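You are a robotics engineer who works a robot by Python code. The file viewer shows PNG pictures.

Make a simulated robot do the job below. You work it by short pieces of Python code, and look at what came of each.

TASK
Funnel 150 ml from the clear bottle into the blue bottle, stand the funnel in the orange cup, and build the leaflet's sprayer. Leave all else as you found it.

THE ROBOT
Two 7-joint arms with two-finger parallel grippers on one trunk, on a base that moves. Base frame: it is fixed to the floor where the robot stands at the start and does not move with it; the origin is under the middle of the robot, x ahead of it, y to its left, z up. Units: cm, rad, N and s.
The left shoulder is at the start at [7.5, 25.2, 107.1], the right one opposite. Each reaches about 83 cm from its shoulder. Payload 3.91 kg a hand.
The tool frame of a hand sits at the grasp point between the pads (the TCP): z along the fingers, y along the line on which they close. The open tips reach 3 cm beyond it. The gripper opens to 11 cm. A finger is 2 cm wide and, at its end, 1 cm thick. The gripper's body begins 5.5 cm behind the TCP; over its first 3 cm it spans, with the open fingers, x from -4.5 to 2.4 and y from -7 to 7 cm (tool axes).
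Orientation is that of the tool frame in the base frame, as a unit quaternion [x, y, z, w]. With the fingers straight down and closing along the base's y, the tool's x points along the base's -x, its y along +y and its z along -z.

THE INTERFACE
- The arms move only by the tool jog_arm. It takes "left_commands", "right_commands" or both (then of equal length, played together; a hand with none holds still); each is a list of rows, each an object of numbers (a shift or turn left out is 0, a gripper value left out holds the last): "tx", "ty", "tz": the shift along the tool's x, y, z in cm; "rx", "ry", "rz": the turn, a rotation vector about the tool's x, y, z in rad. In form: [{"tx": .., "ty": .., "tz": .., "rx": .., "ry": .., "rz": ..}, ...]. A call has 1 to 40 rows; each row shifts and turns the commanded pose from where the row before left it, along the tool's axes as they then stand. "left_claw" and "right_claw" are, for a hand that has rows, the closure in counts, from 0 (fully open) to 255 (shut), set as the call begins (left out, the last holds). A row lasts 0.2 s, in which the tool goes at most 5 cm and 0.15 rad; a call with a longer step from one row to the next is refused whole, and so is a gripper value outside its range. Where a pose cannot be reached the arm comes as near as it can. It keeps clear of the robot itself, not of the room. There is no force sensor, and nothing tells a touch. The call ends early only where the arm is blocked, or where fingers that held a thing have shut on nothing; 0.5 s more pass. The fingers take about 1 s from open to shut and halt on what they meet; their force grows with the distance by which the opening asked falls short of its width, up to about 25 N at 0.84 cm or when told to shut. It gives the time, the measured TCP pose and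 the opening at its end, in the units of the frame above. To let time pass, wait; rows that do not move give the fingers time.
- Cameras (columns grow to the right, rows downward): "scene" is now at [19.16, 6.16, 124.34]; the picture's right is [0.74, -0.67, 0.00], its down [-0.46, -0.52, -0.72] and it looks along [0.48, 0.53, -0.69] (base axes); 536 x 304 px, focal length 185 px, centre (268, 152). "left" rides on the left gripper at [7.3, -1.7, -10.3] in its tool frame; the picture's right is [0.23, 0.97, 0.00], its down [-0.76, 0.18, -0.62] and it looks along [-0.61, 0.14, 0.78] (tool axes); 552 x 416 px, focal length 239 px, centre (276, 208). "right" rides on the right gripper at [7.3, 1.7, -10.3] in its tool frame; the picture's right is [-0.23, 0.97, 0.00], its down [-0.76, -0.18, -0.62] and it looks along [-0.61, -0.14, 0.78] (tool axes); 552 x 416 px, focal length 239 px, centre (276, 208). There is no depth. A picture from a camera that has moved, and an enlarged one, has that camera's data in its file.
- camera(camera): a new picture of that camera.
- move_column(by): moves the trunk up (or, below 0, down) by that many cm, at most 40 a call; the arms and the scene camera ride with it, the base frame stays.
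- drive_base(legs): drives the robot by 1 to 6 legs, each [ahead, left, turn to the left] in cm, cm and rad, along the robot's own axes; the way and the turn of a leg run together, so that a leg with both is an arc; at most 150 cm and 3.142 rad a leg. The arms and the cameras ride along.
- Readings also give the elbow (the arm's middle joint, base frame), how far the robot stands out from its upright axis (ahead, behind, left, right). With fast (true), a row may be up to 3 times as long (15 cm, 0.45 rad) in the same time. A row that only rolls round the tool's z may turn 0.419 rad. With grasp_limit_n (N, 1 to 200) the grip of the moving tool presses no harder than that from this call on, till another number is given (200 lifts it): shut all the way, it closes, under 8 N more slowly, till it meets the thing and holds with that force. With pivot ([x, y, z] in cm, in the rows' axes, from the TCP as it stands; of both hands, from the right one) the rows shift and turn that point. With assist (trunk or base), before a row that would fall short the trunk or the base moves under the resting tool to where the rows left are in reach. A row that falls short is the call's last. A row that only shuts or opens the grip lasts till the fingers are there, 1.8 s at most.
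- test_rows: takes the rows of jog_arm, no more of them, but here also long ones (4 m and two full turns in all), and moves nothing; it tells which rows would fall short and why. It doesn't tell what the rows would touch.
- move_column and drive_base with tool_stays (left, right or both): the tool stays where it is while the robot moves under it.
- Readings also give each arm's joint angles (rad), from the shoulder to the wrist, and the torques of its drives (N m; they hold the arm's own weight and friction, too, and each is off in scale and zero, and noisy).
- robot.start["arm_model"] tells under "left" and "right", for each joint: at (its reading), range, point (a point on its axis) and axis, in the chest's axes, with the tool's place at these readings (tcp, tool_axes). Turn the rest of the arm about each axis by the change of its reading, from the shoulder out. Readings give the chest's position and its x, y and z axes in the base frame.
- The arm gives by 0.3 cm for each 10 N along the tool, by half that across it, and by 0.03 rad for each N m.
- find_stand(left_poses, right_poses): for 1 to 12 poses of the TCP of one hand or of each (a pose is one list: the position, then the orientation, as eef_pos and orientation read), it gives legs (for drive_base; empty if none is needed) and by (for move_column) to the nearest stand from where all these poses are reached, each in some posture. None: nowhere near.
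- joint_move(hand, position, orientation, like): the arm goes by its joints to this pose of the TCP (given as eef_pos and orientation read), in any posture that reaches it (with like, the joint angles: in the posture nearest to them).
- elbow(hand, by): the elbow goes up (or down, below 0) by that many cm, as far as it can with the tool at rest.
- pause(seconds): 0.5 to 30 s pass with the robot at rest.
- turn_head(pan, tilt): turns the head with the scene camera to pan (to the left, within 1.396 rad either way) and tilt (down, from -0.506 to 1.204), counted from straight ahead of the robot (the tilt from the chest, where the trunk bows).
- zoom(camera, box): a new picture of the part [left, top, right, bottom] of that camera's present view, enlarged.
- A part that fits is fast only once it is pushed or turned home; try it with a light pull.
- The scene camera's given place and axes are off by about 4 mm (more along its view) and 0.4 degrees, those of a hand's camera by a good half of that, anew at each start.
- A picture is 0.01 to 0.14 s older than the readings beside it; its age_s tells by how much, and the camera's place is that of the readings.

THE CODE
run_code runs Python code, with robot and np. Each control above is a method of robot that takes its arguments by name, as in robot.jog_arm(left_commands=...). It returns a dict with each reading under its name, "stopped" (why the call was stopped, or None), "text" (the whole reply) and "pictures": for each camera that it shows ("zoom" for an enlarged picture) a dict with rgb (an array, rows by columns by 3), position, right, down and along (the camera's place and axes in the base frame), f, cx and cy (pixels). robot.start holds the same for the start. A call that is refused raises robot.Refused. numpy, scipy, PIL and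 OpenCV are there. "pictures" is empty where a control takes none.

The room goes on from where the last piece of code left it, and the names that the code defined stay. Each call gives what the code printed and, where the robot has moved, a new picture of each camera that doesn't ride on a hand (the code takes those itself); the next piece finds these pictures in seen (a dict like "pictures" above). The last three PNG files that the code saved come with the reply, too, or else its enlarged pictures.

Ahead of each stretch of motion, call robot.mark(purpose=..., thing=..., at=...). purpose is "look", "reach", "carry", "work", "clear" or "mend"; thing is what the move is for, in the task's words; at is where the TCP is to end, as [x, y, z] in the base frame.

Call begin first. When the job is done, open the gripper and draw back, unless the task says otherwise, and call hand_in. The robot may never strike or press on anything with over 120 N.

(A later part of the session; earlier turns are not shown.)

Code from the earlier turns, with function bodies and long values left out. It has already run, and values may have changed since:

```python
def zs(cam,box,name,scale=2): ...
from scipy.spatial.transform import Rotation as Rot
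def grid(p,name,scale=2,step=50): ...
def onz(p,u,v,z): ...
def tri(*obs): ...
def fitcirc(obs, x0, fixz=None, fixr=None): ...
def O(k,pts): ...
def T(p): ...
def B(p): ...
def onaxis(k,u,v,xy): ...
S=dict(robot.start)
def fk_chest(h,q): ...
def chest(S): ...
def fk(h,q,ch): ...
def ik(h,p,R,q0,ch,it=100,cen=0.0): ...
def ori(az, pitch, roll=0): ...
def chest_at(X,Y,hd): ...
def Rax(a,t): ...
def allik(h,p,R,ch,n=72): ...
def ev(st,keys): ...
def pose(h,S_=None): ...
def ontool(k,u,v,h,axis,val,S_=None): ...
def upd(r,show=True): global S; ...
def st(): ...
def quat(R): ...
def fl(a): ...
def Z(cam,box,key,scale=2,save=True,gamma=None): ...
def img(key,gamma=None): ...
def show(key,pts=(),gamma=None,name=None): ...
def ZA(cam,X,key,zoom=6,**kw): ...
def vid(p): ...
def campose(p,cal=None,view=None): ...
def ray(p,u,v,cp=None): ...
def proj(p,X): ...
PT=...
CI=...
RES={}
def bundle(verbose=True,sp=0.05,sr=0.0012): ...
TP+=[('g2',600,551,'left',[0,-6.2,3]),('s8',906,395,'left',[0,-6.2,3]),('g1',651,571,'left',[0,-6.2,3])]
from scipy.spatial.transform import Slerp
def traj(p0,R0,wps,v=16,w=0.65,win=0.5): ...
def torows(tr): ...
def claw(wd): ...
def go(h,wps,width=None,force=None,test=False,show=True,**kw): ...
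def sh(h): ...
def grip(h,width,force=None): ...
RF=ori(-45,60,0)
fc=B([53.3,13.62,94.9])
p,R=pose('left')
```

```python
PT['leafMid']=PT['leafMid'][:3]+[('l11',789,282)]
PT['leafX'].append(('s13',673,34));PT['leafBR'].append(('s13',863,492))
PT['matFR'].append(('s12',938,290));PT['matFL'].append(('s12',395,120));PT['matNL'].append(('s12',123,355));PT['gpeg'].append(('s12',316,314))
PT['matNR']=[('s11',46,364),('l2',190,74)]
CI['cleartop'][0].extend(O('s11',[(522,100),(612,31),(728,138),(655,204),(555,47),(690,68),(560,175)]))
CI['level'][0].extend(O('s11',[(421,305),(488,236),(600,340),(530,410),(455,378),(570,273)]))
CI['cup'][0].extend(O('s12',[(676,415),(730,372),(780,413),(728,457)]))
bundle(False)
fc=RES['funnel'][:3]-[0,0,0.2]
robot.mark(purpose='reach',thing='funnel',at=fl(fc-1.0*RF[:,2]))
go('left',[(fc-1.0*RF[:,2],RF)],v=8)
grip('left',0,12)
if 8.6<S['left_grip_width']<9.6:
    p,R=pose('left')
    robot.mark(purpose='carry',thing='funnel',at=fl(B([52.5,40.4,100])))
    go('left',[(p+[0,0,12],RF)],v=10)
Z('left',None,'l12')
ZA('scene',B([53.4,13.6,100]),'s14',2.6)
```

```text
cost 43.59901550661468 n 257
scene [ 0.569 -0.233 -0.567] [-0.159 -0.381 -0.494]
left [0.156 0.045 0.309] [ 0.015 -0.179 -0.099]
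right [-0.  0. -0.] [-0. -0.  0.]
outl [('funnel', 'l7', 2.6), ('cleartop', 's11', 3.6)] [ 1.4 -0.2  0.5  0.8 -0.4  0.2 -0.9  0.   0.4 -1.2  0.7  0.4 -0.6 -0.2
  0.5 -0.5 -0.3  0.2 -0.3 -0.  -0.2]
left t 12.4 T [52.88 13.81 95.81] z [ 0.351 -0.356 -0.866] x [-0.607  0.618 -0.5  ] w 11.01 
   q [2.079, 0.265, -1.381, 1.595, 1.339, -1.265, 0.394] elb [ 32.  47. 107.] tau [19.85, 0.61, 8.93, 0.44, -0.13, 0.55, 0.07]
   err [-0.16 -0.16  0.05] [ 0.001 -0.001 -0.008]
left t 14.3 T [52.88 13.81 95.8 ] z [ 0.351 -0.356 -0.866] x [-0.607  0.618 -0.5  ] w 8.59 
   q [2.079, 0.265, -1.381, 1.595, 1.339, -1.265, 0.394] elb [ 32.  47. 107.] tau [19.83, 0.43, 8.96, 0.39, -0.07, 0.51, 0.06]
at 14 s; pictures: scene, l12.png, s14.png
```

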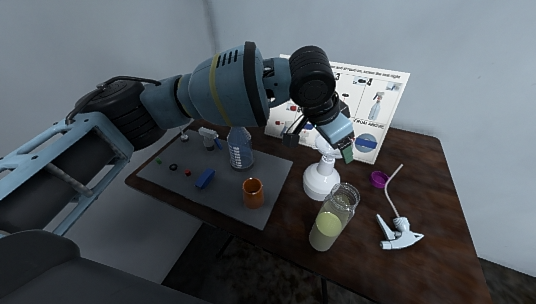

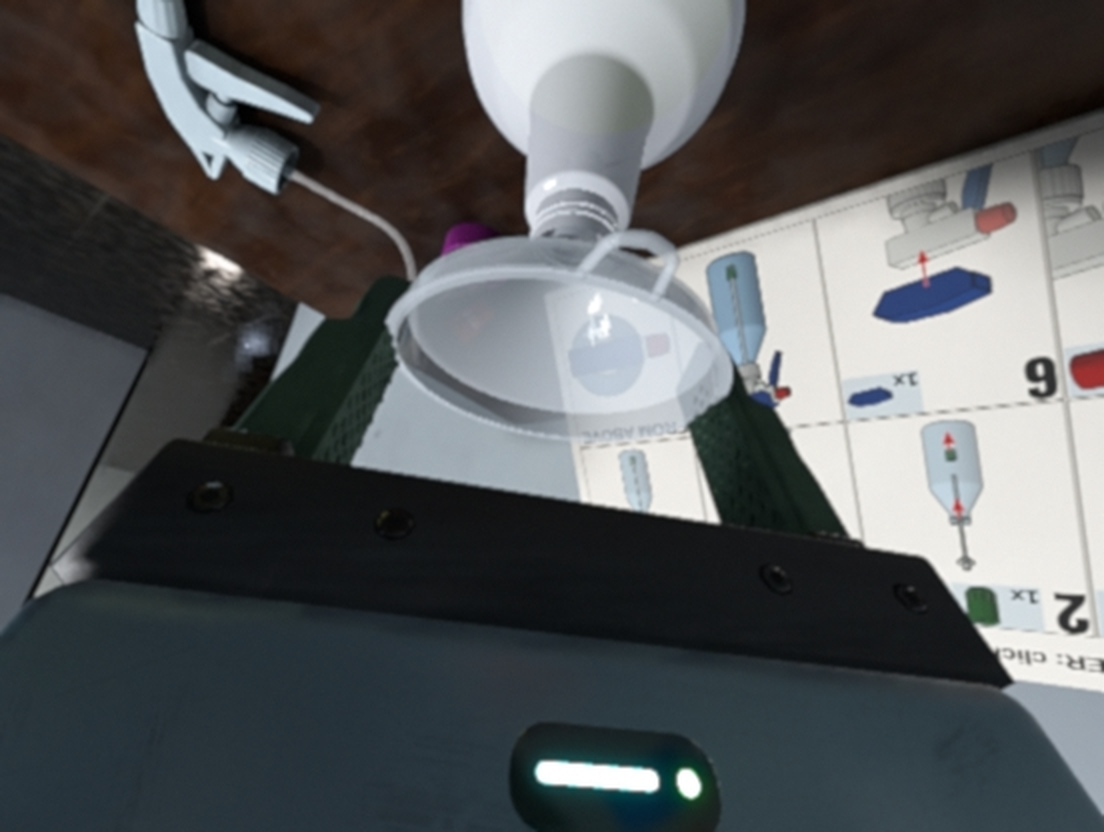

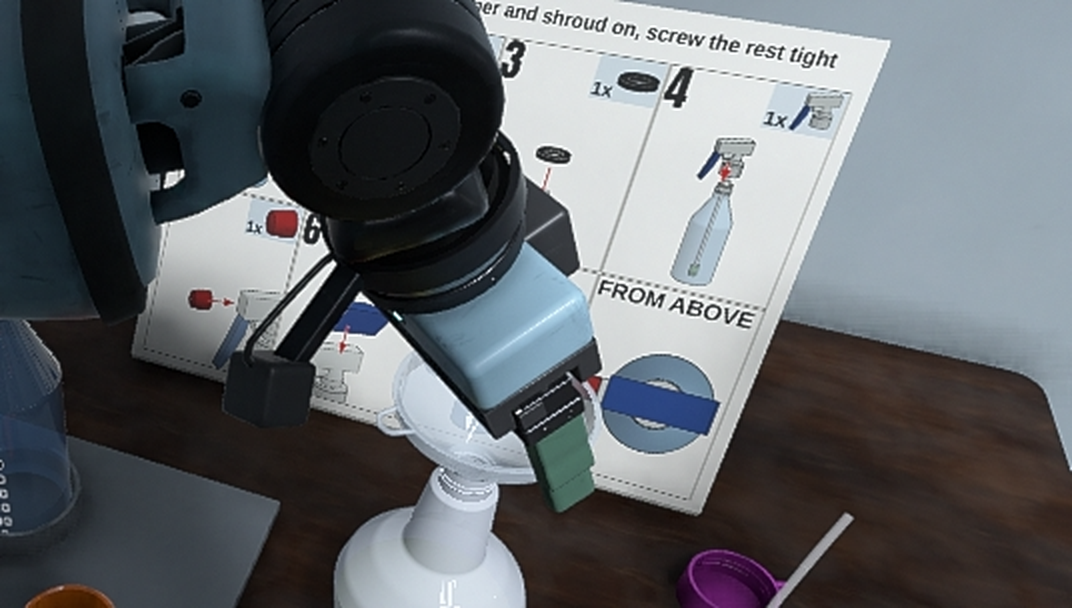

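```python
p,R=pose('left')
robot.mark(purpose='carry',thing='funnel',at=fl(B([52.5,40.4,100])))
go('left',[(fc-1.0*RF[:,2]+[0,0,12],RF)],v=10)
Z('left',[170,20,390,230],'l12')
ZA('scene',B([53.4,13.6,100]),'s14',2.6)
```

```text
left t 16.6 T [ 53.11  14.09 107.68] z [ 0.354 -0.353 -0.866] x [-0.614  0.611 -0.5  ] w 8.49 
   q [2.272, 0.213, -1.262, 1.463, 1.51, -1.429, 0.342] elb [ 32.  46. 113.] tau [19.69, 1.01, 8.26, -0.63, 0.01, 0.53, 0.01]
   err [ 0.07  0.12 -0.08] [0.    0.    0.002]
at 17 s; pictures: scene, l12.png, s14.png
```

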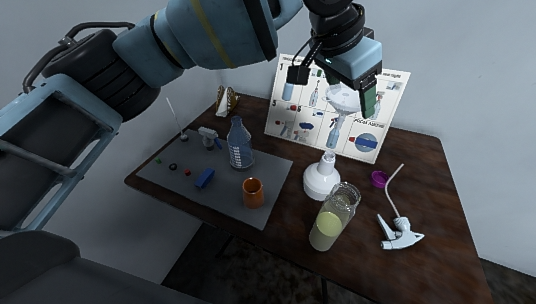

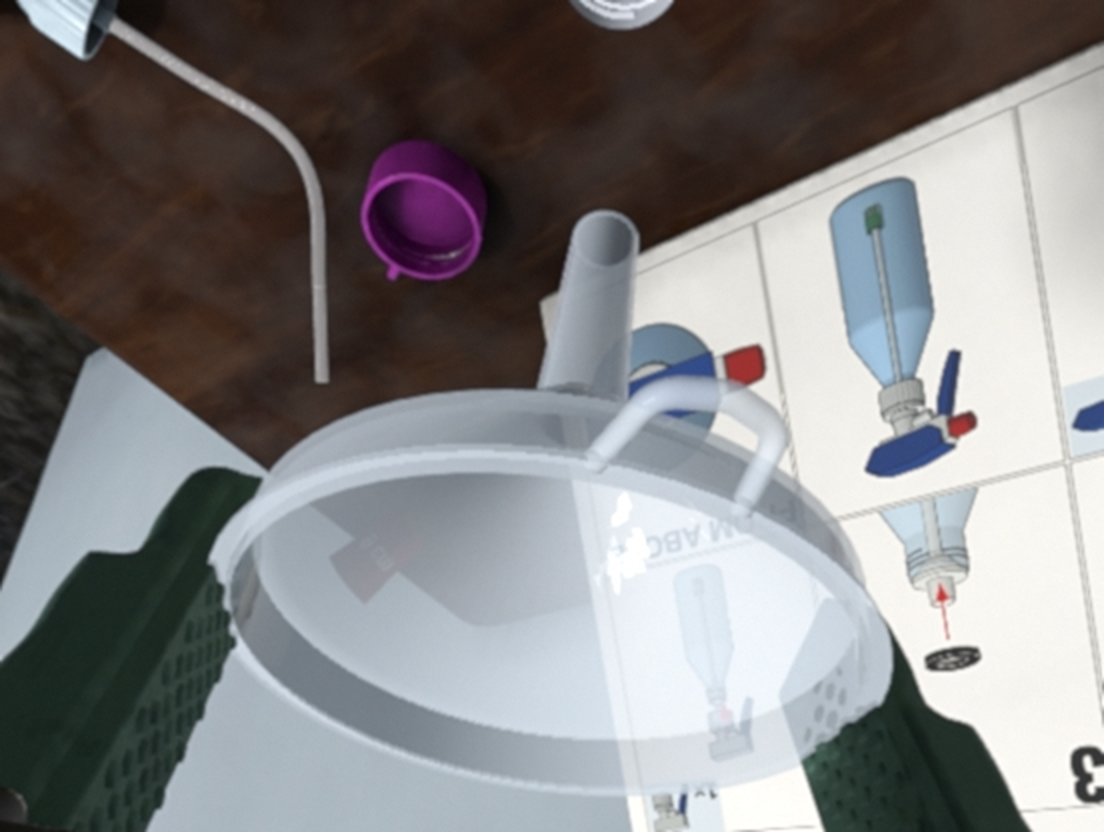

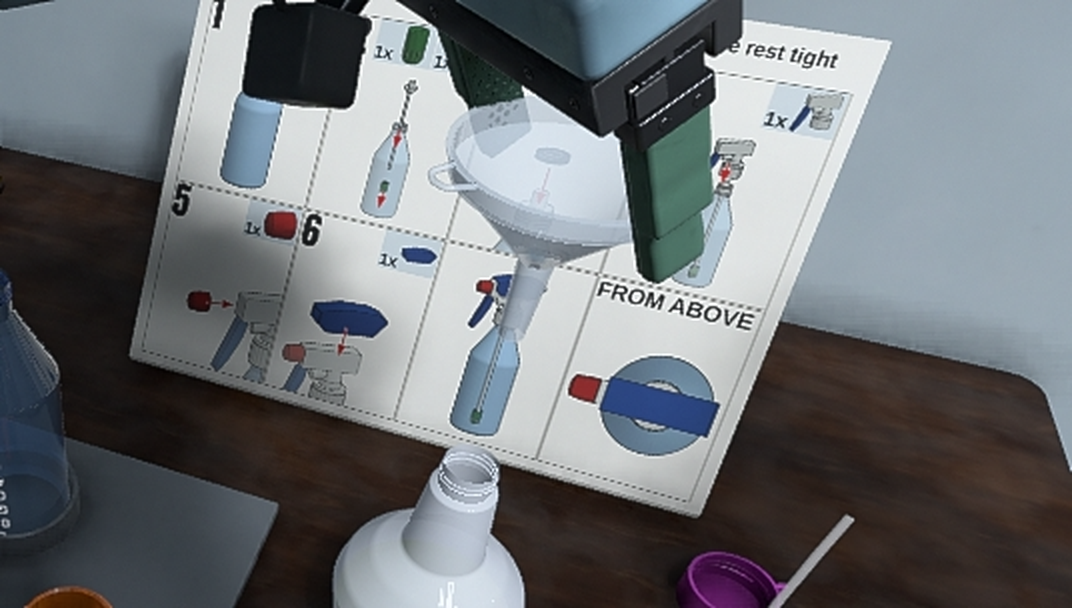

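```python
CMD={h:pose(h) for h in ('left','right')}
def blend(h,g=0.25):
    p,R=pose(h);pc,Rc=CMD[h]
    CMD[h]=(pc+g*(p-pc),Rot.from_rotvec(g*Rot.from_matrix(R@Rc.T).as_rotvec()).as_matrix()@Rc)
def play(h,tr,width=None,force=None,test=False,show=True,check=True):
    rows=torows(tr)
    if check or test:
        t=robot.test_rows(**{h+'_commands':rows[:40]})['text']
        if test or 'every row' not in t:
            print(len(rows),'rows:',t)
            if not test: raise RuntimeError('not in reach')
            return
    for i in range(0,len(rows),40):
        a={h+'_commands':rows[i:i+40]}
        if width is not None: a[h+'_claw']=claw(width)
        if force is not None: a['grasp_limit_n']=force
        r=upd(robot.jog_arm(**a),False)
        if r['stopped']: sh(h); CMD[h]=pose(h); raise RuntimeError('stopped')
    CMD[h]=tr[-1]
    if show:
        p,R=pose(h); sh(h); print('   err',T(p-tr[-1][0]).round(2),T(Rot.from_matrix(R@tr[-1][1].T).as_rotvec()).round(4))
    return r
def go(h,wps,width=None,force=None,test=False,show=True,**kw):
    return play(h,traj(*CMD[h],wps,**kw),width,force,test,show)
tip,e=tri(('l12',605,238),('s14',511,332)); print(T(tip),e)
p,R=pose('left'); tipT=R.T@(tip-p); print(tipT)
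rim=fitcirc(O('l12',[(212,560),(500,448),(650,795),(892,655),(330,718),(810,758),(300,482),(820,548)])+O('s14',[(446,150),(540,94),(470,108),(540,222)]),np.r_[fc[:2],107,4.67],fixr=4.67);print(T(rim[0][:3]),rim[1])
rimT=R.T@(rim[0][:3]-p)
print('white top',T(onaxis('s14',471,464,fc[:2])[0]))
```

```text
[53.505 13.861 98.79 ] [0.03, 0.03]
[4.064 0.114 7.919]
[ 53.646  13.708 107.   ] [-0.05 -0.    0.1  -0.18 -0.11 -0.02 -0.03 -0.12  0.1   0.12  0.12  0.26]
white top [53.396 13.639 90.72 ]
at 17 s; pictures: none, as the robot has not moved
```

```python
RF2=ori(-25,60,0)
bt=RES['bluetop'][:3].copy(); print(T(bt))
robot.mark(purpose='carry',thing='funnel',at=fl(bt+[0,0,-4]-RF2@tipT))
go('left',[(bt+[0,0,4.4]-RF2@tipT,RF2),(bt+[0,0,1.8]-RF2@tipT,RF2,8)])
ZA('left',bt+[0,0,1],'l13',4)
ZA('scene',bt+[0,0,1],'s15',5)
Z('left',None,'l14')
```

```text
[52.831 40.153 94.322]
left t 19.6 T [ 52.35  40.27 104.97] z [ 0.448 -0.215 -0.868] x [-0.787  0.365 -0.497] w 8.49 
   q [2.18, 0.808, -1.222, 1.714, 1.506, -1.457, 0.326] elb [ 21.  62. 110.] tau [17.65, -0.24, 8.38, -0.14, -0.11, 0.61, 0.11]
   err [-0.04  0.04 -0.04] [-0.004  0.006 -0.001]
at 20 s; pictures: scene, l13.png, s15.png, l14.png
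```

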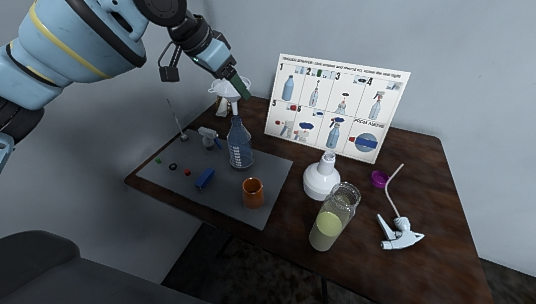

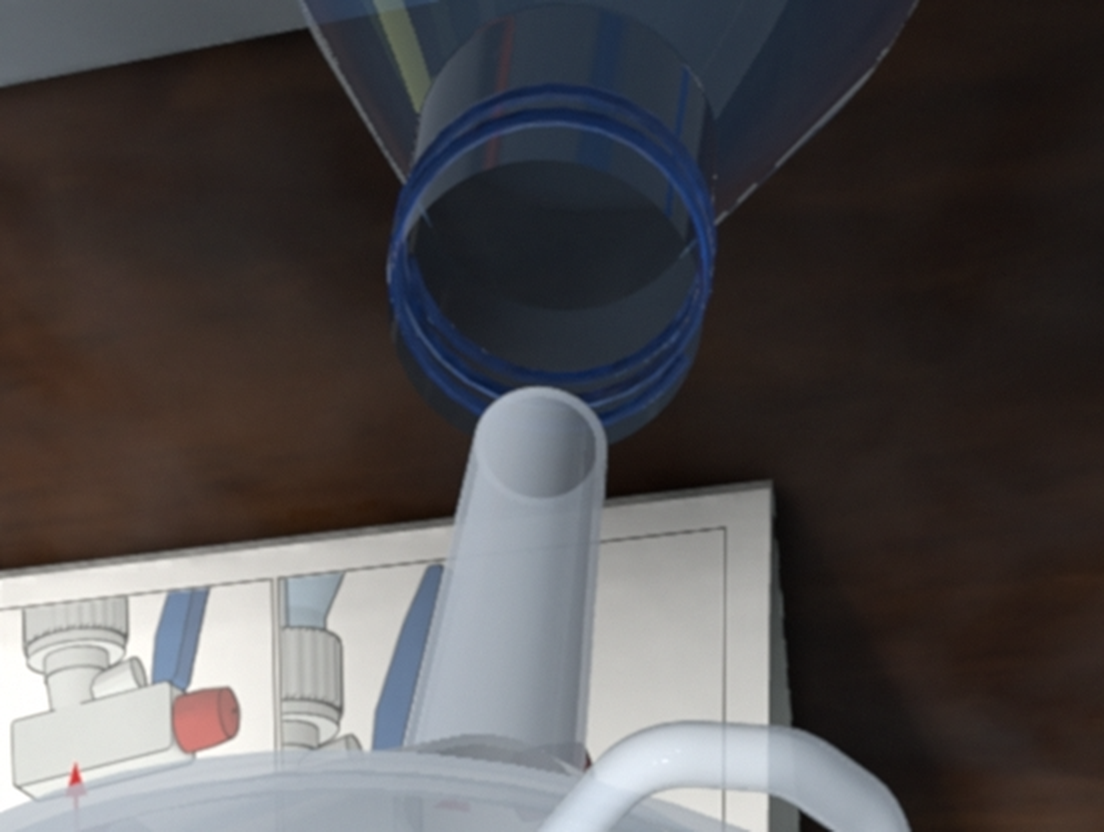

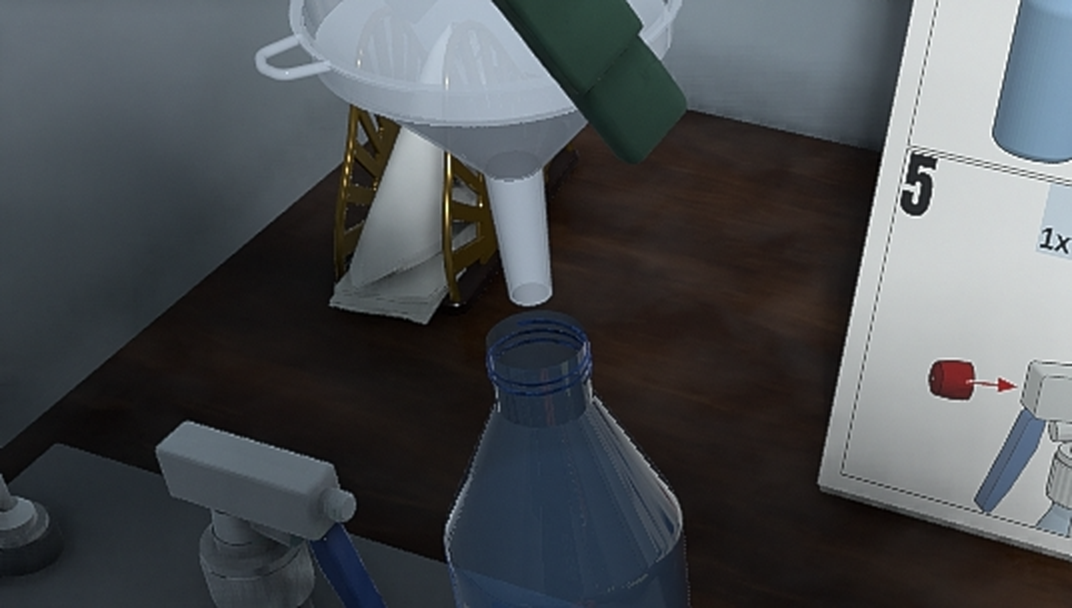

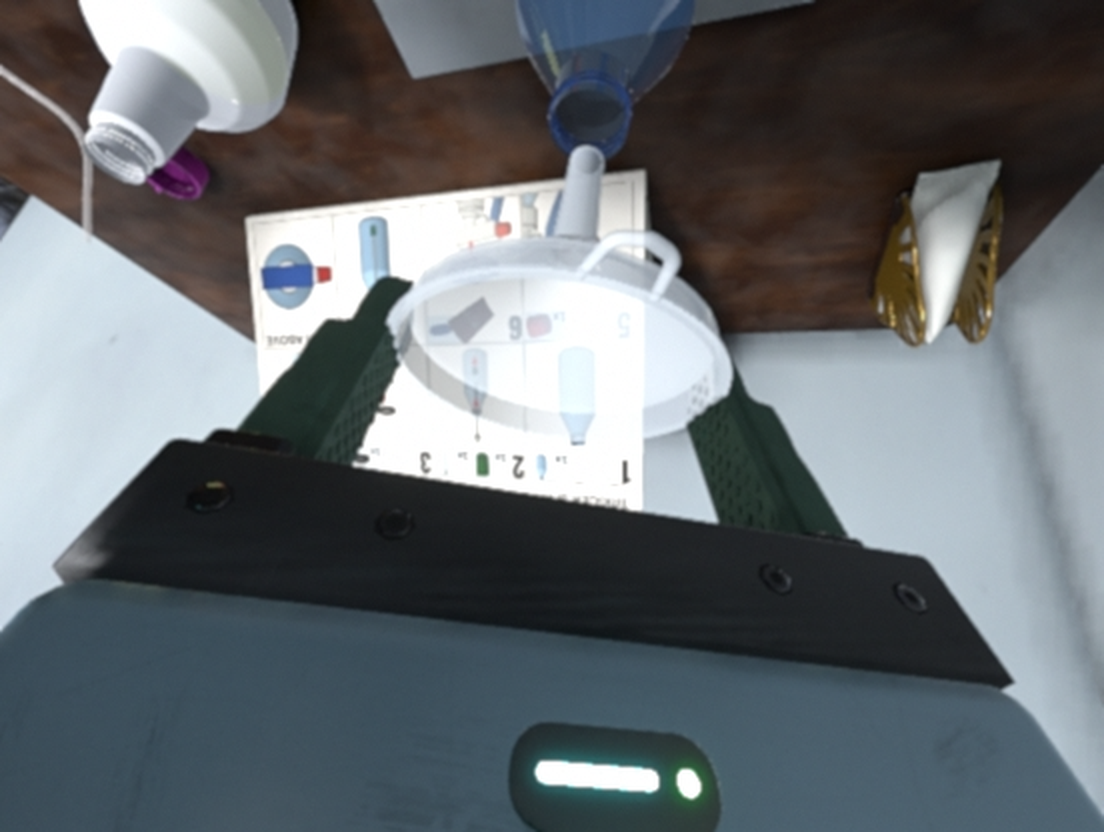

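```python
CI['bluetop'][0].extend(O('l13',[(545,160),(450,189),(650,201),(392,310),(420,390),(470,429),(620,440),(680,391),(704,315)])+O('s15',[(535,310),(485,342),(588,338),(500,320)]))
PT['leafBL']+=[('l13',725,528),('s15',841,474)];PT['matFR'].append(('l14',413,79));PT['hd2'].append(('s15',187,420));PT['hd4'].append(('s15',334,463))
PT['spout']=[('l13',541,443),('s15',531,294)]
PT['napk']=[('s15',428,323),('l14',918,172),('s8',474,127)]
TP+=[('s15',660,135,'left',[0,-5.0,3])]
bundle(sp=0.07,sr=0.003)
```

```text
cost 43.09144817674093 n 297
scene [ 0.539 -0.215 -0.534] [-0.119 -0.33  -0.455]
left [0.167 0.037 0.312] [-0.013 -0.209 -0.024]
right [ 0. -0.  0.] [ 0.  0. -0.]
('left', np.float64(11.93), np.float64(58.81), np.float64(116.3)) [-0.004  0.042 -0.002] [-0.127 -0.051 -0.049]
('left', np.float64(22.26), np.float64(39.82), np.float64(116.24)) [ 0.03  -0.044 -0.029] [ 0.129  0.026 -0.108]
('left', np.float64(31.18), np.float64(51.04), np.float64(110.41)) [ 0.02  -0.027 -0.026] [0.048 0.02  0.051]
('left', np.float64(36.2), np.float64(30.72), np.float64(105.39)) [ 0.005  0.004 -0.057] [ 0.027 -0.08  -0.016]
('left', np.float64(36.82), np.float64(18.42), np.float64(116.34)) [ 0.01   0.003 -0.004] [-0.003  0.052  0.033]
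('scene', np.float64(13.69), np.float64(19.07), np.float64(124.49)) [ 0.035 -0.06  -0.   ] [-0.042 -0.064 -0.046]
('scene', np.float64(13.74), np.float64(19.1), np.float64(124.24)) [0.007 0.003 0.003] [-0.004 -0.018 -0.063]
('scene', np.float64(14.14), np.float64(20.48), np.float64(127.24)) [0.014 0.044 0.016] [ 0.013 -0.054  0.021]
('scene', np.float64(19.14), np.float64(6.16), np.float64(124.42)) [-0.007 -0.008  0.009] [-0.01   0.038  0.012]
('scene', np.float64(19.16), np.float64(6.16), np.float64(124.34)) [-0.028  0.007 -0.038] [ 0.014  0.022 -0.02 ]
nozzle [41.12 54.13 77.83]
gpeg [41.1  60.09 77.07]
strainer [41.07 66.64 77.82]
matFL [60.13 70.32 75.61]
matFR [60.18 24.21 75.85]
matNL [34.15 69.99 75.8 ]
tubebase [54.11 66.7  78.22]
hd1 [53.37 56.91 84.64]
hd2 [55.11 56.9  84.6 ]
hd3 [53.32 50.75 84.72]
hd4 [55.05 50.72 84.73]
sh1 [44.9  48.37 77.77]
sh2 [45.01 45.87 77.67]
sh3 [37.84 48.37 77.87]
leafBL [71.24 39.16 75.84]
leafBR [70.87 -1.96 75.58]
leafMid [71.37  8.86 75.9 ]
leafX [77.63  8.92 87.47]
matNR [34.4  24.09 75.6 ]
spout [52.9  40.2  95.78]
napk [73.83 60.86 75.44]
funnel [53.38 13.63 95.1 ] 4.67
bluetop [52.78 40.15 94.38] 1.38
cleartop [38.19  9.74 97.22] 2.35
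level [38.23  9.69 85.02] 2.74
cup [41.27 30.1  83.38] 2.61
outl [('funnel', 'l7', 2.5), ('cleartop', 's11', 3.4)] [ 1.2 -0.   0.4  0.6 -0.2  0.2 -1.  -0.1  0.4 -1.3  0.6  0.4 -0.4 -0.3
  0.3 -0.3 -0.4  0.2 -0.4  0.2 -0.3 -0.7  0.1 -0.1]
at 20 s; pictures: none, as the robot has not moved
```

```python
p,R=CMD['left']
pF=p+B([-0.15,0,-5.4])
go('left',[(pF,R)],v=6)
Z('left',None,'l15')
robot.mark(purpose='clear',thing='funnel',at=fl(B([41.5,46,103])))
grip('left',11)
go('left',[(pF-4*R[:,2],R,8),(B([41.5,46,103]),ori(-28,55,0))])
Z('left',None,'l16')
ZA('scene',B([52.8,40,91]),'s16',3)
```

```text
left t 21.5 T [52.26 40.18 99.54] z [ 0.447 -0.217 -0.868] x [-0.787  0.365 -0.497] w 8.49 
   q [2.098, 0.845, -1.272, 1.777, 1.443, -1.358, 0.346] elb [ 21.  63. 108.] tau [17.93, 0.42, 8.8, -0.29, -0.1, 0.51, 0.11]
   err [ 0.03 -0.06 -0.07] [-0.006  0.006 -0.002]
left t 22.1 T [52.27 40.18 99.54] z [ 0.448 -0.213 -0.868] x [-0.788  0.364 -0.496] w 11.0 
   q [2.098, 0.845, -1.272, 1.777, 1.443, -1.358, 0.346] elb [ 21.  63. 108.] tau [17.59, 0.58, 8.84, 0.05, -0.02, 0.47, 0.05]
left t 24.4 T [ 41.33  45.89 102.91] z [ 0.502 -0.268 -0.822] x [-0.729  0.381 -0.569] w 11.0 
   q [2.063, 1.236, -1.122, 2.122, 1.604, -1.326, 0.278] elb [  9.  69. 108.] tau [12.88, 1.82, 8.01, -0.97, 0.07, 0.5, 0.06]
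   err [-0.17 -0.11 -0.09] [-0.002  0.007  0.004]
at 24 s; pictures: scene, l15.png, l16.png, s16.png
```

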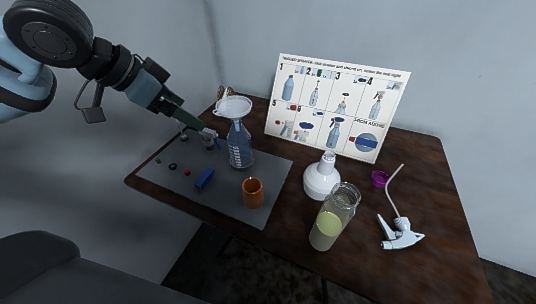

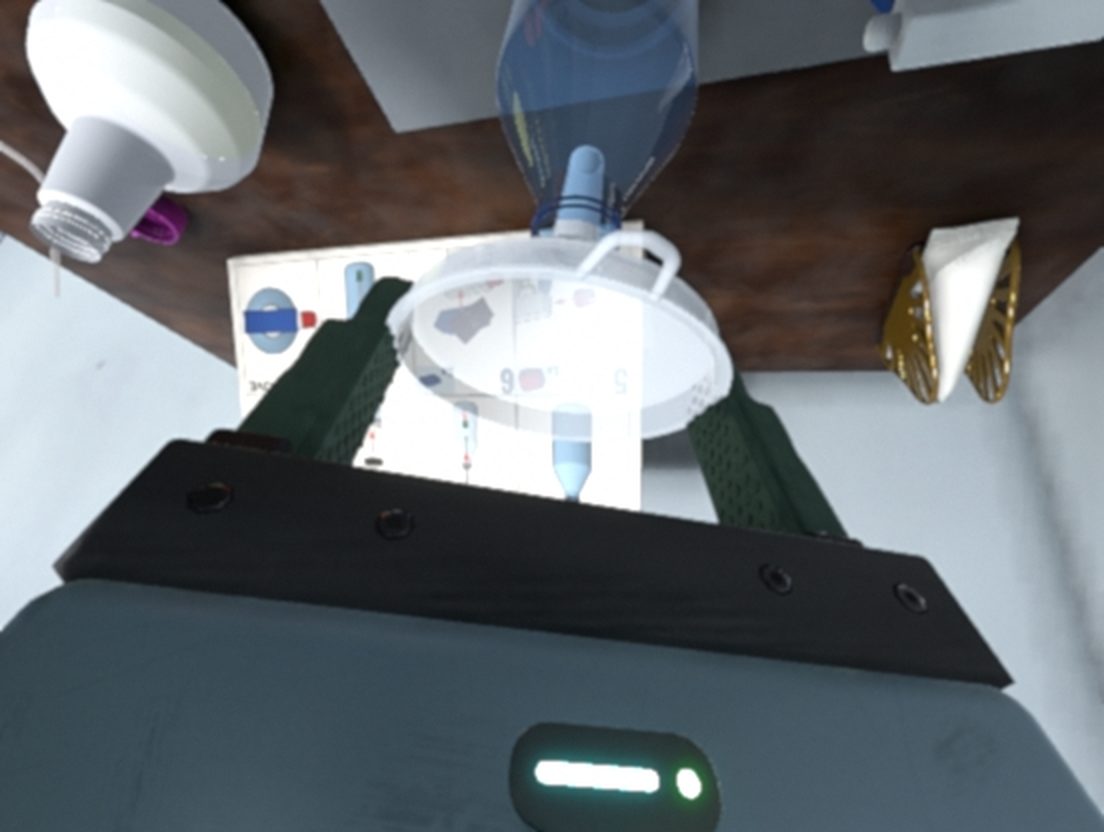

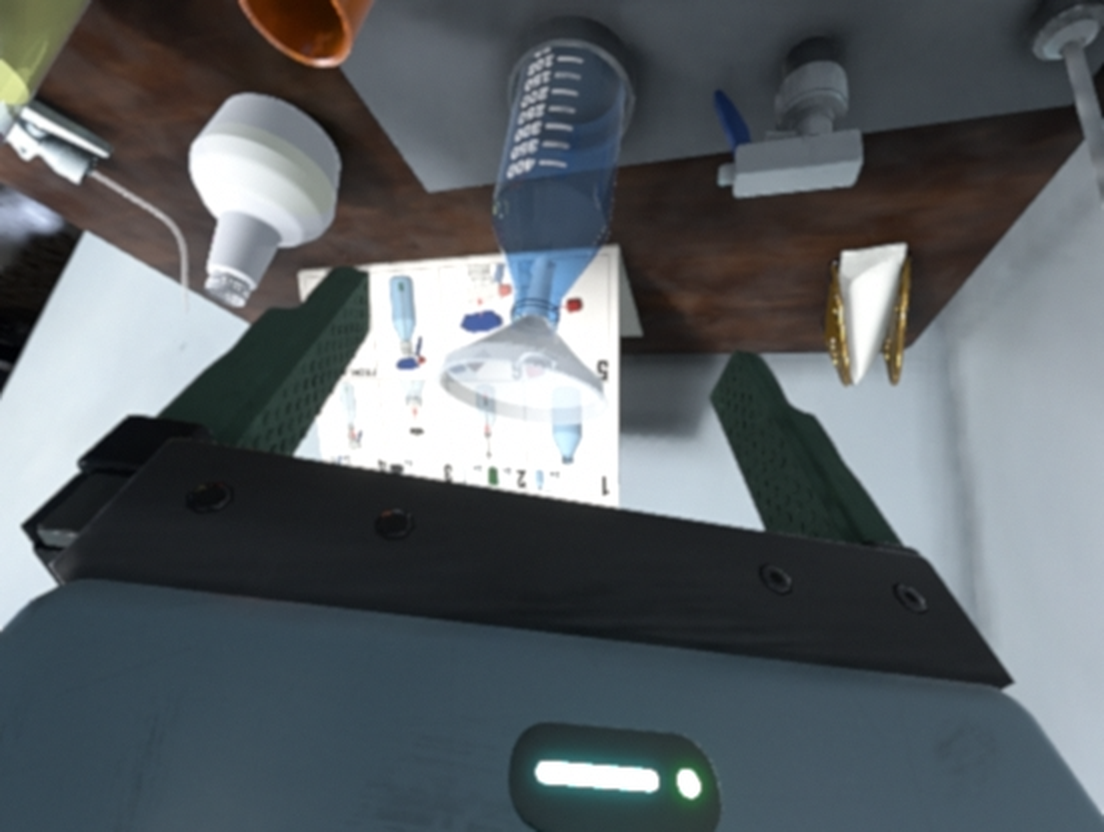

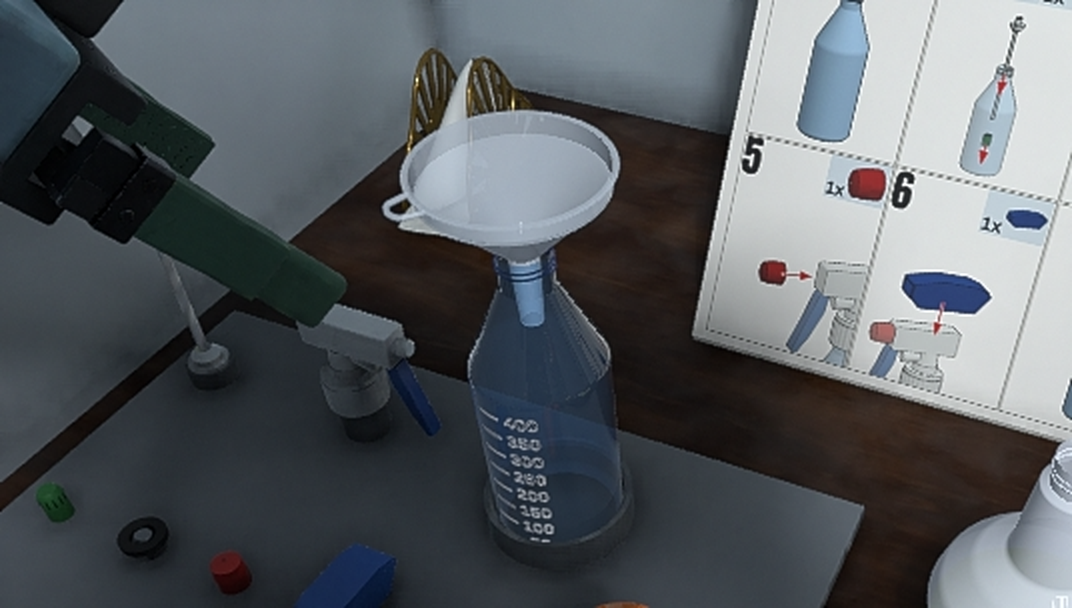

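```python
print(S['stands out'])
ZA('left',B([52,40.5,81]),'l17',4.5)
ZA('scene',B([52,40.2,80]),'s17',6)
ZA('scene',B([52.8,40.2,96]),'s18',6)
```

```text
[55.5, 30.9, 63.1, 58.5]
at 24 s; pictures: l17.png, s17.png, s18.png
```

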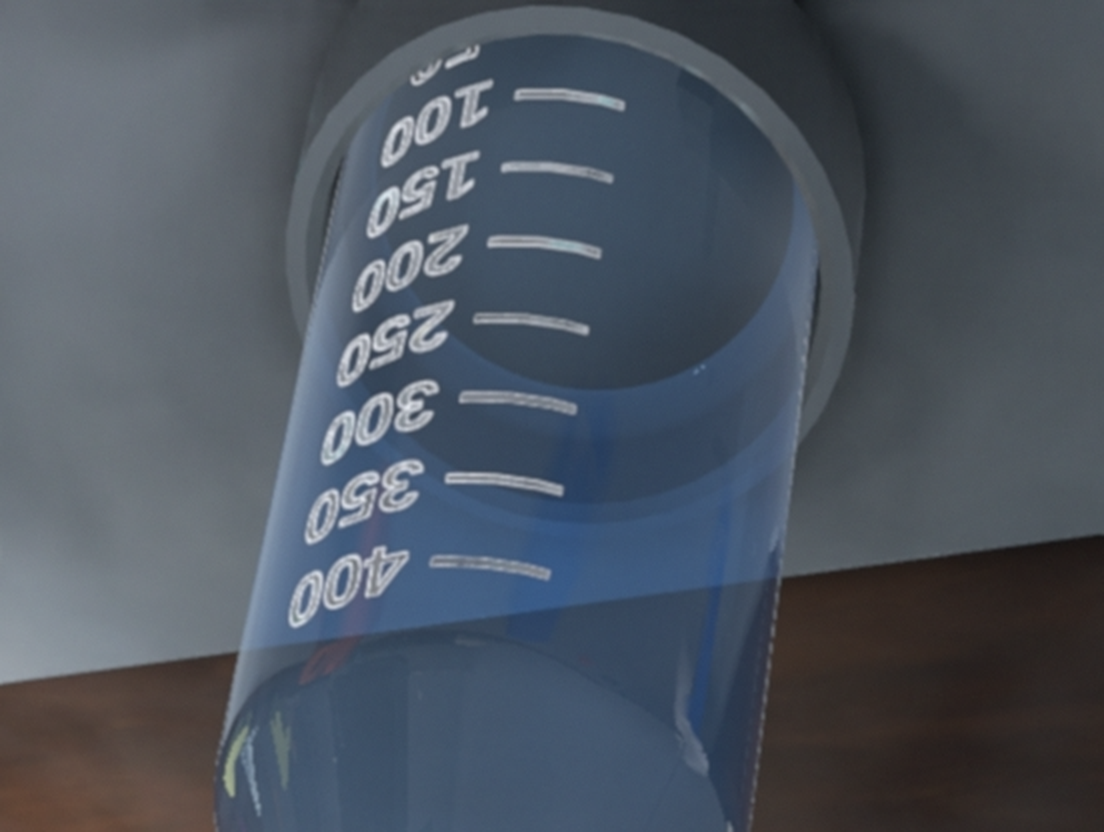

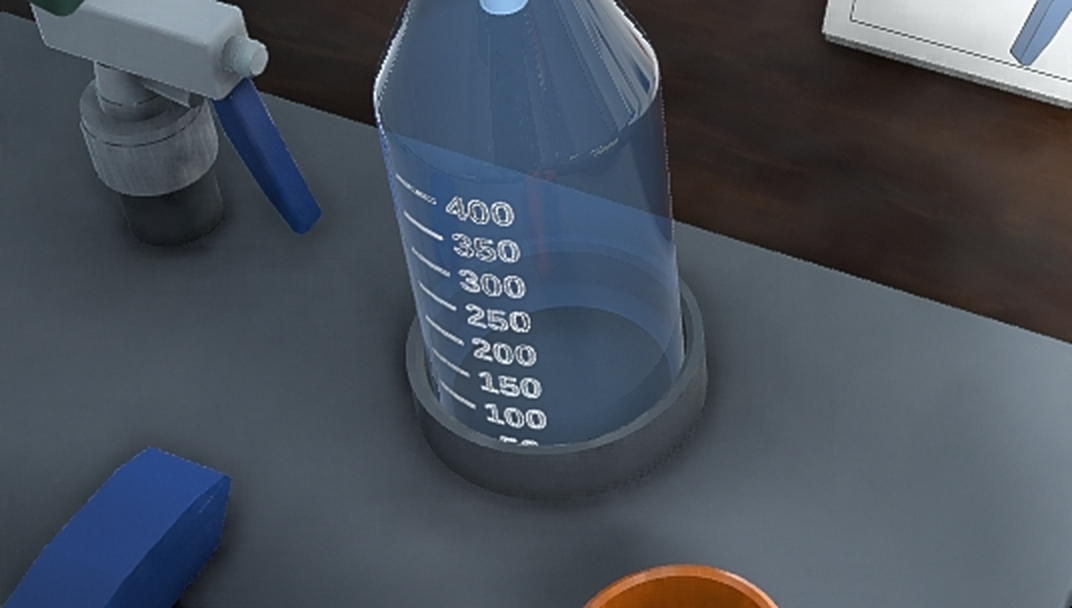

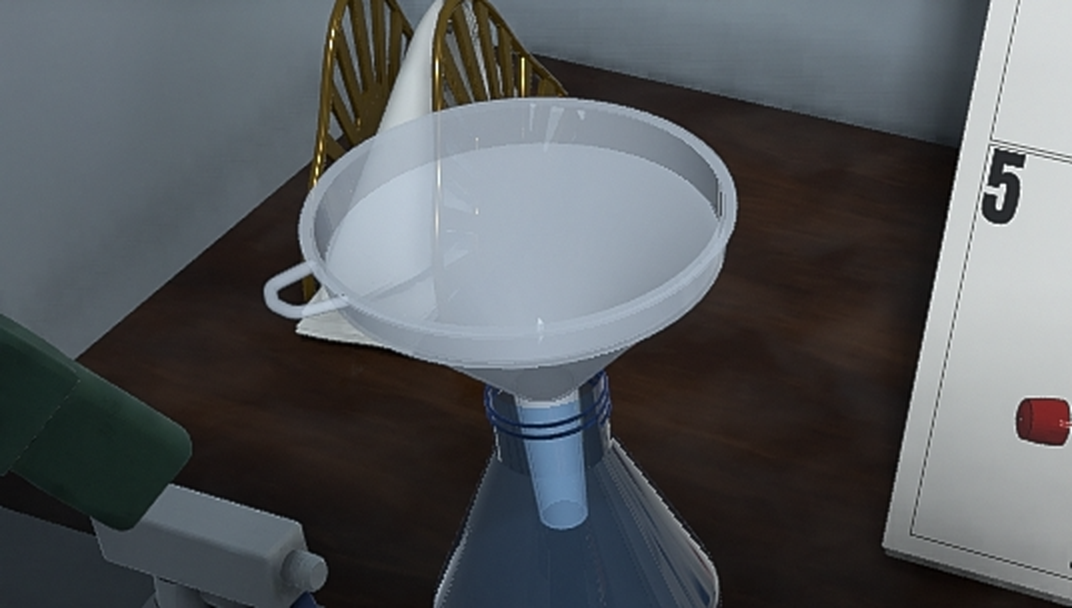

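```python
for n,a,b in [('m100',(515,94),(476,408)),('m150',(502,167),(470,376)),('m200',(488,241),(463,343)),('m300',(460,397),(450,275)),('m350',(446,478),(443,239)),('m400',(430,561),(436,202))]:
    PT[n]=[('l17',)+a,('s17',)+b]
PT['matFR']+=[('l16',428,192),('l15',397,133)];PT['napk']+=[('l16',842,252),('l15',931,229)]
PT['hd2'].append(('l16',858,184));PT['hd4']+=[('l16',735,197),('l15',892,71)]
TP+=[('s18',165,492,'left',[0,-6.2,3])]
bundle(False,sp=0.07,sr=0.003)
for n in RES:
    if n[0]=='m' or n in CI: print(n,T(RES[n][:3]))
FR=fitcirc(O('s18',[(298,230),(550,97),(738,195),(500,339),(360,145),(680,127),(660,294),(380,318)]),np.r_[bt[:2],98.5,4.67],fixr=4.67);print(T(FR[0][:3]),FR[1])
print(T(onaxis('s18',564,514,RES['bluetop'][:2])[0]))
# clear bottle profile
cb=RES['level'][:2]*0.5+RES['cleartop'][:2]*0.5
for k,u,v in [('l9',358,375),('l9',343,455),('l9',440,195),('l9',533,2),('l9',847,8),('l9',760,265),('l9',663,540),('l9',622,580),('s11',372,410),('s11',520,487),('s11',480,150),('s11',680,265),('s11',425,275),('s11',600,372)]:
    q,d=onaxis(k,u,v,cb);print(k,q[2],d)
print(fitcirc(O('s11',[(371,418),(385,463),(420,497),(465,511),(505,499)]),np.r_[cb,75.3,2.8],fixr=2.8),cb)
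for n,uv in dict(noz=(762,490),trig=(755,431),back=(847,472),col=(800,437),tube=(804,329)).items(): print(n,T(onz('s10',*uv,77)))
```

```text
cost 46.879525980609884 n 339
scene [ 0.512 -0.2   -0.549] [-0.06  -0.345 -0.445]
left [0.168 0.04  0.29 ] [ 0.008 -0.211 -0.018]
right [ 0. -0.  0.] [-0. -0.  0.]
outl [('funnel', 'l7', 2.5), ('cleartop', 's11', 3.5)] [ 1.3  0.1  0.5  0.8 -0.1  0.3 -1.2 -0.   0.4 -1.4  0.6  0.5 -0.3 -0.4
  0.3 -0.2 -0.3  0.2 -0.3  0.4 -0.1 -0.6  0.3  0.  -0.7  0.5 -0.2]
matFL [60.16  70.367 75.647]
matFR [60.166 24.228 75.916]
matNL [34.172 70.03  75.82 ]
funnel [53.37  13.647 95.123]
bluetop [52.765 40.154 94.415]
cleartop [38.181  9.757 97.233]
level [38.231  9.709 85.039]
cup [41.28  30.128 83.394]
matNR [34.416 24.119 75.607]
m100 [48.951 40.543 78.935]
m150 [48.959 40.544 80.233]
m200 [48.936 40.548 81.554]
m300 [48.951 40.544 84.127]
m350 [48.958 40.549 85.413]
m400 [48.952 40.54  86.705]
[52.235 39.949 99.13 ] [-0.03  0.04  0.    0.08  0.01 -0.01 -0.05 -0.  ]
[52.665 40.286 90.36 ]
l9 93.64 2.73
l9 95.36 2.44
l9 88.69 2.8
l9 82.45 2.8
l9 75.31 2.83
l9 84.91 2.87
l9 93.31 2.83
l9 94.66 2.38
s11 73.54 2.59
s11 76.01 2.96
s11 92.95 2.73
s11 93.25 2.84
s11 85.11 2.76
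s11 86.15 2.83
(array([34.98, 17.46, 76.69,  2.8 ]), array([-0.01,  0.02, -0.01, -0.  ,  0.  ])) [35.338 17.483]
noz [42.236 -4.002 77.   ]
trig [50.006 -3.057 77.   ]
back [ 48.807 -13.775  77.   ]
col [51.51  -8.612 77.   ]
tube [ 72.903 -10.289  77.   ]
at 24 s; pictures: none, as the robot has not moved
```

```python
hs=np.linspace(0,21.75,400); rs_=np.interp(hs,[0,0.3,17.9,19.2,21.75],[2.45,2.72,2.72,2.22,2.22])
def seg(r,d):
    d=np.clip(d,-r,r); return r*r*(np.pi-np.arccos(d/r))+d*np.sqrt(r*r-d*d)
def keep(th,head=0):
    t=np.radians(th); lv=21.75*np.cos(t)-2.22*np.sin(t)+head
    return np.trapezoid(seg(rs_,(lv-hs*np.cos(t))/np.sin(t)),hs)
print('V0',np.trapezoid(np.pi*rs_**2*(hs<9.54),hs))
for th in range(64,91,2): print(th,round(keep(th)),round(keep(th,0.15)))
chN=chest(S); q0=np.array(S['right_joint angles'])
for pp,oo in [([37.5,-3,96],(85,25,0)),([38,-6,100],(85,30,0))]:
    s=[x for x in allik('right',B(pp),ori(*oo),chN,24) if x[1][5]<0 and x[1][1]<1.5]
    for x in sorted(s,key=lambda x:x[2][2]): print('    ',round(x[0],2),x[1].round(2),x[2].round())
    qR=min(s,key=lambda x:abs(x[2][2]-90))[1]
    for t in np.linspace(0,1,9):
        p,R,pts,_=fk('right',q0+(qR-q0)*t,chN); print(round(t,2),T(p),T(R[:,2]),T(pts[3]))
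```

```text
V0 221.68259677774964
64 391 398
66 381 389
68 370 378
70 356 365
72 339 349
74 318 329
76 291 304
78 256 271
80 215 230
82 171 187
84 128 143
86 87 101
88 50 62
90 20 29
     0.13 [ 0.81  0.33  0.28  2.38  1.59 -1.81 -0.45] [ 20. -23.  78.]
     0.13 [ 0.75  0.56  0.19  2.38  1.67 -1.56 -0.47] [ 19. -30.  80.]
     0.13 [ 0.71  0.79  0.1   2.38  1.75 -1.31 -0.5 ] [ 18. -36.  85.]
     0.13 [ 0.69  1.02 -0.01  2.38  1.85 -1.07 -0.56] [ 17. -40.  90.]
     0.13 [ 0.74  1.26 -0.17  2.38  1.99 -0.83 -0.67] [ 17. -44.  97.]
     0.13 [ 1.28  1.47 -0.82  2.38  2.21 -0.62 -0.86] [ 18. -45. 104.]
0.0 [ 44.828 -17.019 109.949] [ 0.001  0.001 -1.   ] [ 21.039 -36.62  126.949]
0.12 [ 44.343 -19.466 107.209] [ 0.028  0.111 -0.993] [ 19.218 -40.035 123.437]
0.25 [ 43.696 -20.615 104.151] [ 0.055  0.227 -0.972] [ 17.647 -42.712 119.304]
0.38 [ 42.978 -20.391 101.077] [ 0.08   0.348 -0.934] [ 16.425 -44.569 114.688]
0.5 [ 42.225 -18.818  98.313] [ 0.1    0.472 -0.876] [ 15.63  -45.549 109.752]
0.62 [ 41.408 -16.022  96.183] [ 0.113  0.594 -0.796] [ 15.309 -45.622 104.675]
0.75 [ 40.443 -12.232  94.968] [ 0.117  0.711 -0.694] [ 15.474 -44.783  99.645]
0.88 [39.196 -7.761 94.873] [ 0.106  0.816 -0.569] [ 16.106 -43.052  94.848]
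1.0 [37.508 -2.991 95.998] [ 0.079  0.903 -0.423] [ 17.155 -40.478  90.46 ]
     0.11 [ 0.98  0.44  0.31  2.34  1.71 -1.9  -0.31] [ 24. -26.  81.]
     0.17 [ 0.9   0.66  0.23  2.34  1.78 -1.65 -0.36] [ 22. -32.  84.]
     0.17 [ 0.84  0.89  0.15  2.34  1.87 -1.41 -0.42] [ 20. -38.  88.]
     0.17 [ 0.8   1.12  0.07  2.34  1.98 -1.18 -0.51] [ 18. -42.  94.]
     0.17 [ 0.79  1.36 -0.05  2.34  2.12 -0.96 -0.64] [ 17. -45. 101.]
     0.02 [ 2.93 -0.39  2.3   2.34 -1.72 -1.88 -2.92] [ 29.   1. 129.]
0.0 [ 44.828 -17.019 109.949] [ 0.001  0.001 -1.   ] [ 21.039 -36.62  126.949]
0.12 [ 43.829 -19.902 108.251] [ 0.029  0.108 -0.994] [ 18.812 -40.358 123.184]
0.25 [ 42.821 -21.458 106.055] [ 0.056  0.222 -0.973] [ 17.023 -43.181 118.631]
0.38 [ 41.935 -21.628 103.686] [ 0.082  0.34  -0.937] [ 15.822 -44.988 113.504]
0.5 [ 41.214 -20.449 101.489] [ 0.102  0.458 -0.883] [ 15.311 -45.714 108.055]
0.62 [ 40.614 -18.049  99.792] [ 0.115  0.573 -0.811] [ 15.531 -45.33  102.554]
0.75 [ 40.008 -14.642  98.872] [ 0.117  0.682 -0.722] [ 16.467 -43.847  97.279]
0.88 [ 39.211 -10.512  98.915] [ 0.105  0.78  -0.617] [ 18.042 -41.317  92.494]
1.0 [38.007 -5.992 99.999] [ 0.076  0.863 -0.5  ] [ 20.124 -37.825  88.432]
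at 24 s; pictures: none, as the robot has not moved
```

```python
RG=ori(85,15,0)
gc=np.r_[cb,86.0]
pG=gc-0.5*RG[:,2]
pre=B([37.3,-1,91]);Rpre=ori(85,17,0)
s=[x for x in allik('right',pre,Rpre,chN,72) if x[1][5]<0 and x[1][1]<1.5]
x=min(s,key=lambda x:abs(x[2][2]-86));print(x)
robot.mark(purpose='reach',thing='clear bottle',at=fl(pG))
upd(robot.joint_move(hand='right',position=fl(pre),orientation=quat(Rpre),like=fl(x[1])))
CMD['right']=(pre,Rpre)
Z('right',None,'r1');Z('scene',[268,130,536,304],'s19')
```

```text
(np.float64(0.17529594533290327), array([ 0.528,  0.862, -0.041,  2.338,  1.8  , -0.988, -0.77 ]), array([ 13.783, -37.739,  85.412]))
left T [ 41.3   45.92 102.93] z [ 0.503 -0.266 -0.822] x [-0.73   0.38  -0.569] w 11.0 q [2.094, 1.239, -1.159, 2.122, 1.611, -1.316, 0.278] elb [  9.  69. 108.]
right T [37.42 -0.95 91.04] z [ 0.08   0.951 -0.299] x [-0.028 -0.297 -0.954] w 10.98 q [0.721, 1.257, -0.422, 2.34, 2.107, -0.592, -0.988] elb [ 17. -43.  96.]
at 27 s; pictures: scene, r1.png, s19.png
```

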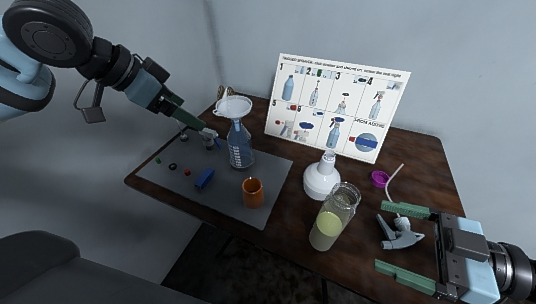

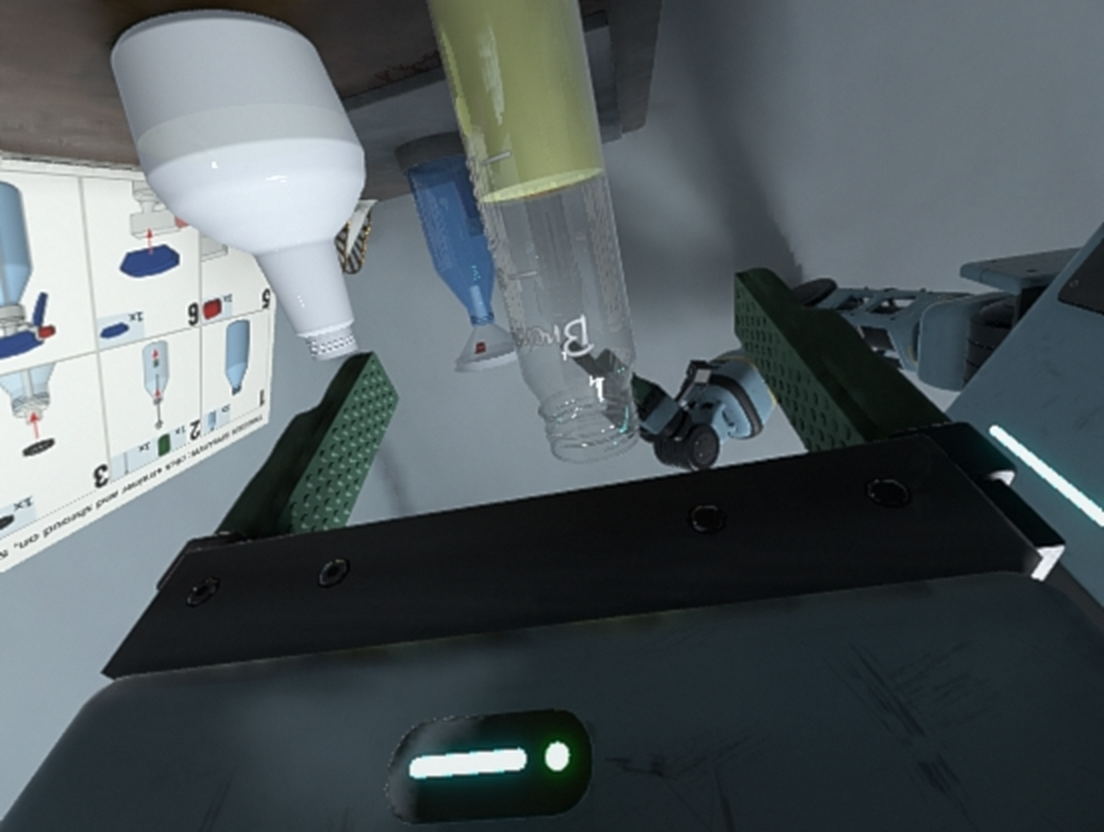

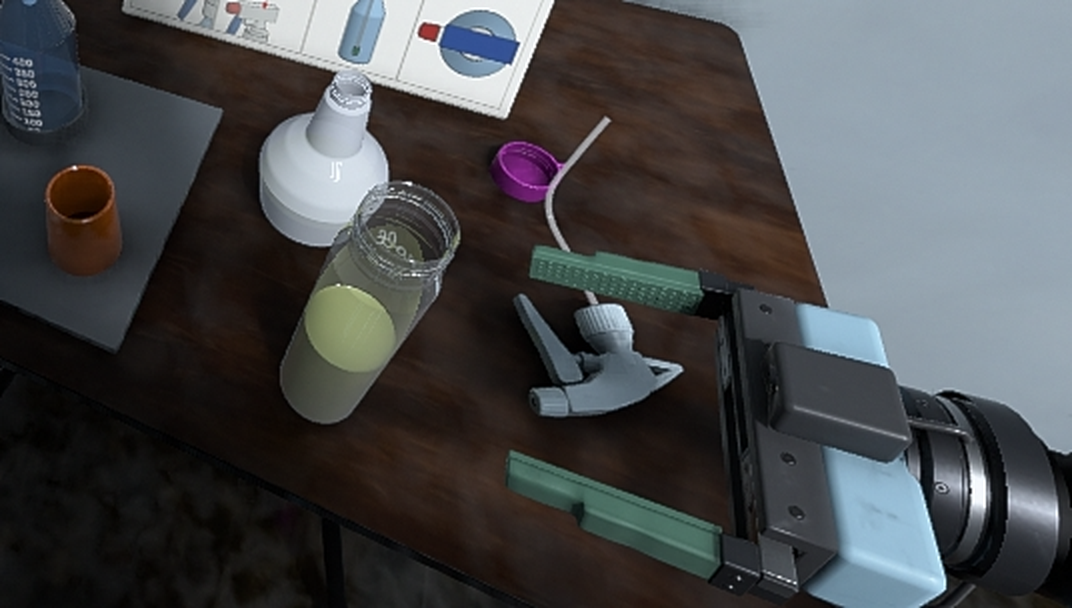

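```python
TP+=[('s19',532,257,'right',[-1,-5.5,3]),('s19',529,277,'right',[1,-5.5,3]),('s19',511,451,'right',[-1,5.5,3])]
Z('right',[140,150,232,219],'f3');Z('right',[335,115,427,184],'f4')
go('right',[(pG-5*RG[:,2],RG),(pG,RG,8)],width=9,v=12)
grip('right',0,200)
Z('right',None,'r2')
```

```text
right t 29.3 T [38.3   9.49 86.08] z [ 0.084  0.962 -0.26 ] x [-0.021 -0.26  -0.965] w 9.01 
   q [0.953, 0.892, -0.782, 2.238, 1.567, -0.552, -0.663] elb [ 22. -36.  87.] tau [10.24, 5.3, 6.05, 4.08, 0.29, 0.71, 0.01]
   err [ 0.14  0.24 -0.05] [-0.002 -0.002  0.001]
right t 30.5 T [38.2   9.45 86.18] z [ 0.084  0.962 -0.26 ] x [-0.019 -0.26  -0.966] w 5.5 
   q [0.951, 0.894, -0.782, 2.239, 1.566, -0.552, -0.661] elb [ 22. -36.  87.] tau [9.89, 5.6, 6.31, 3.81, 0.35, 0.87, -0.03]
at 31 s; pictures: scene, f3.png, f4.png, r2.png
```

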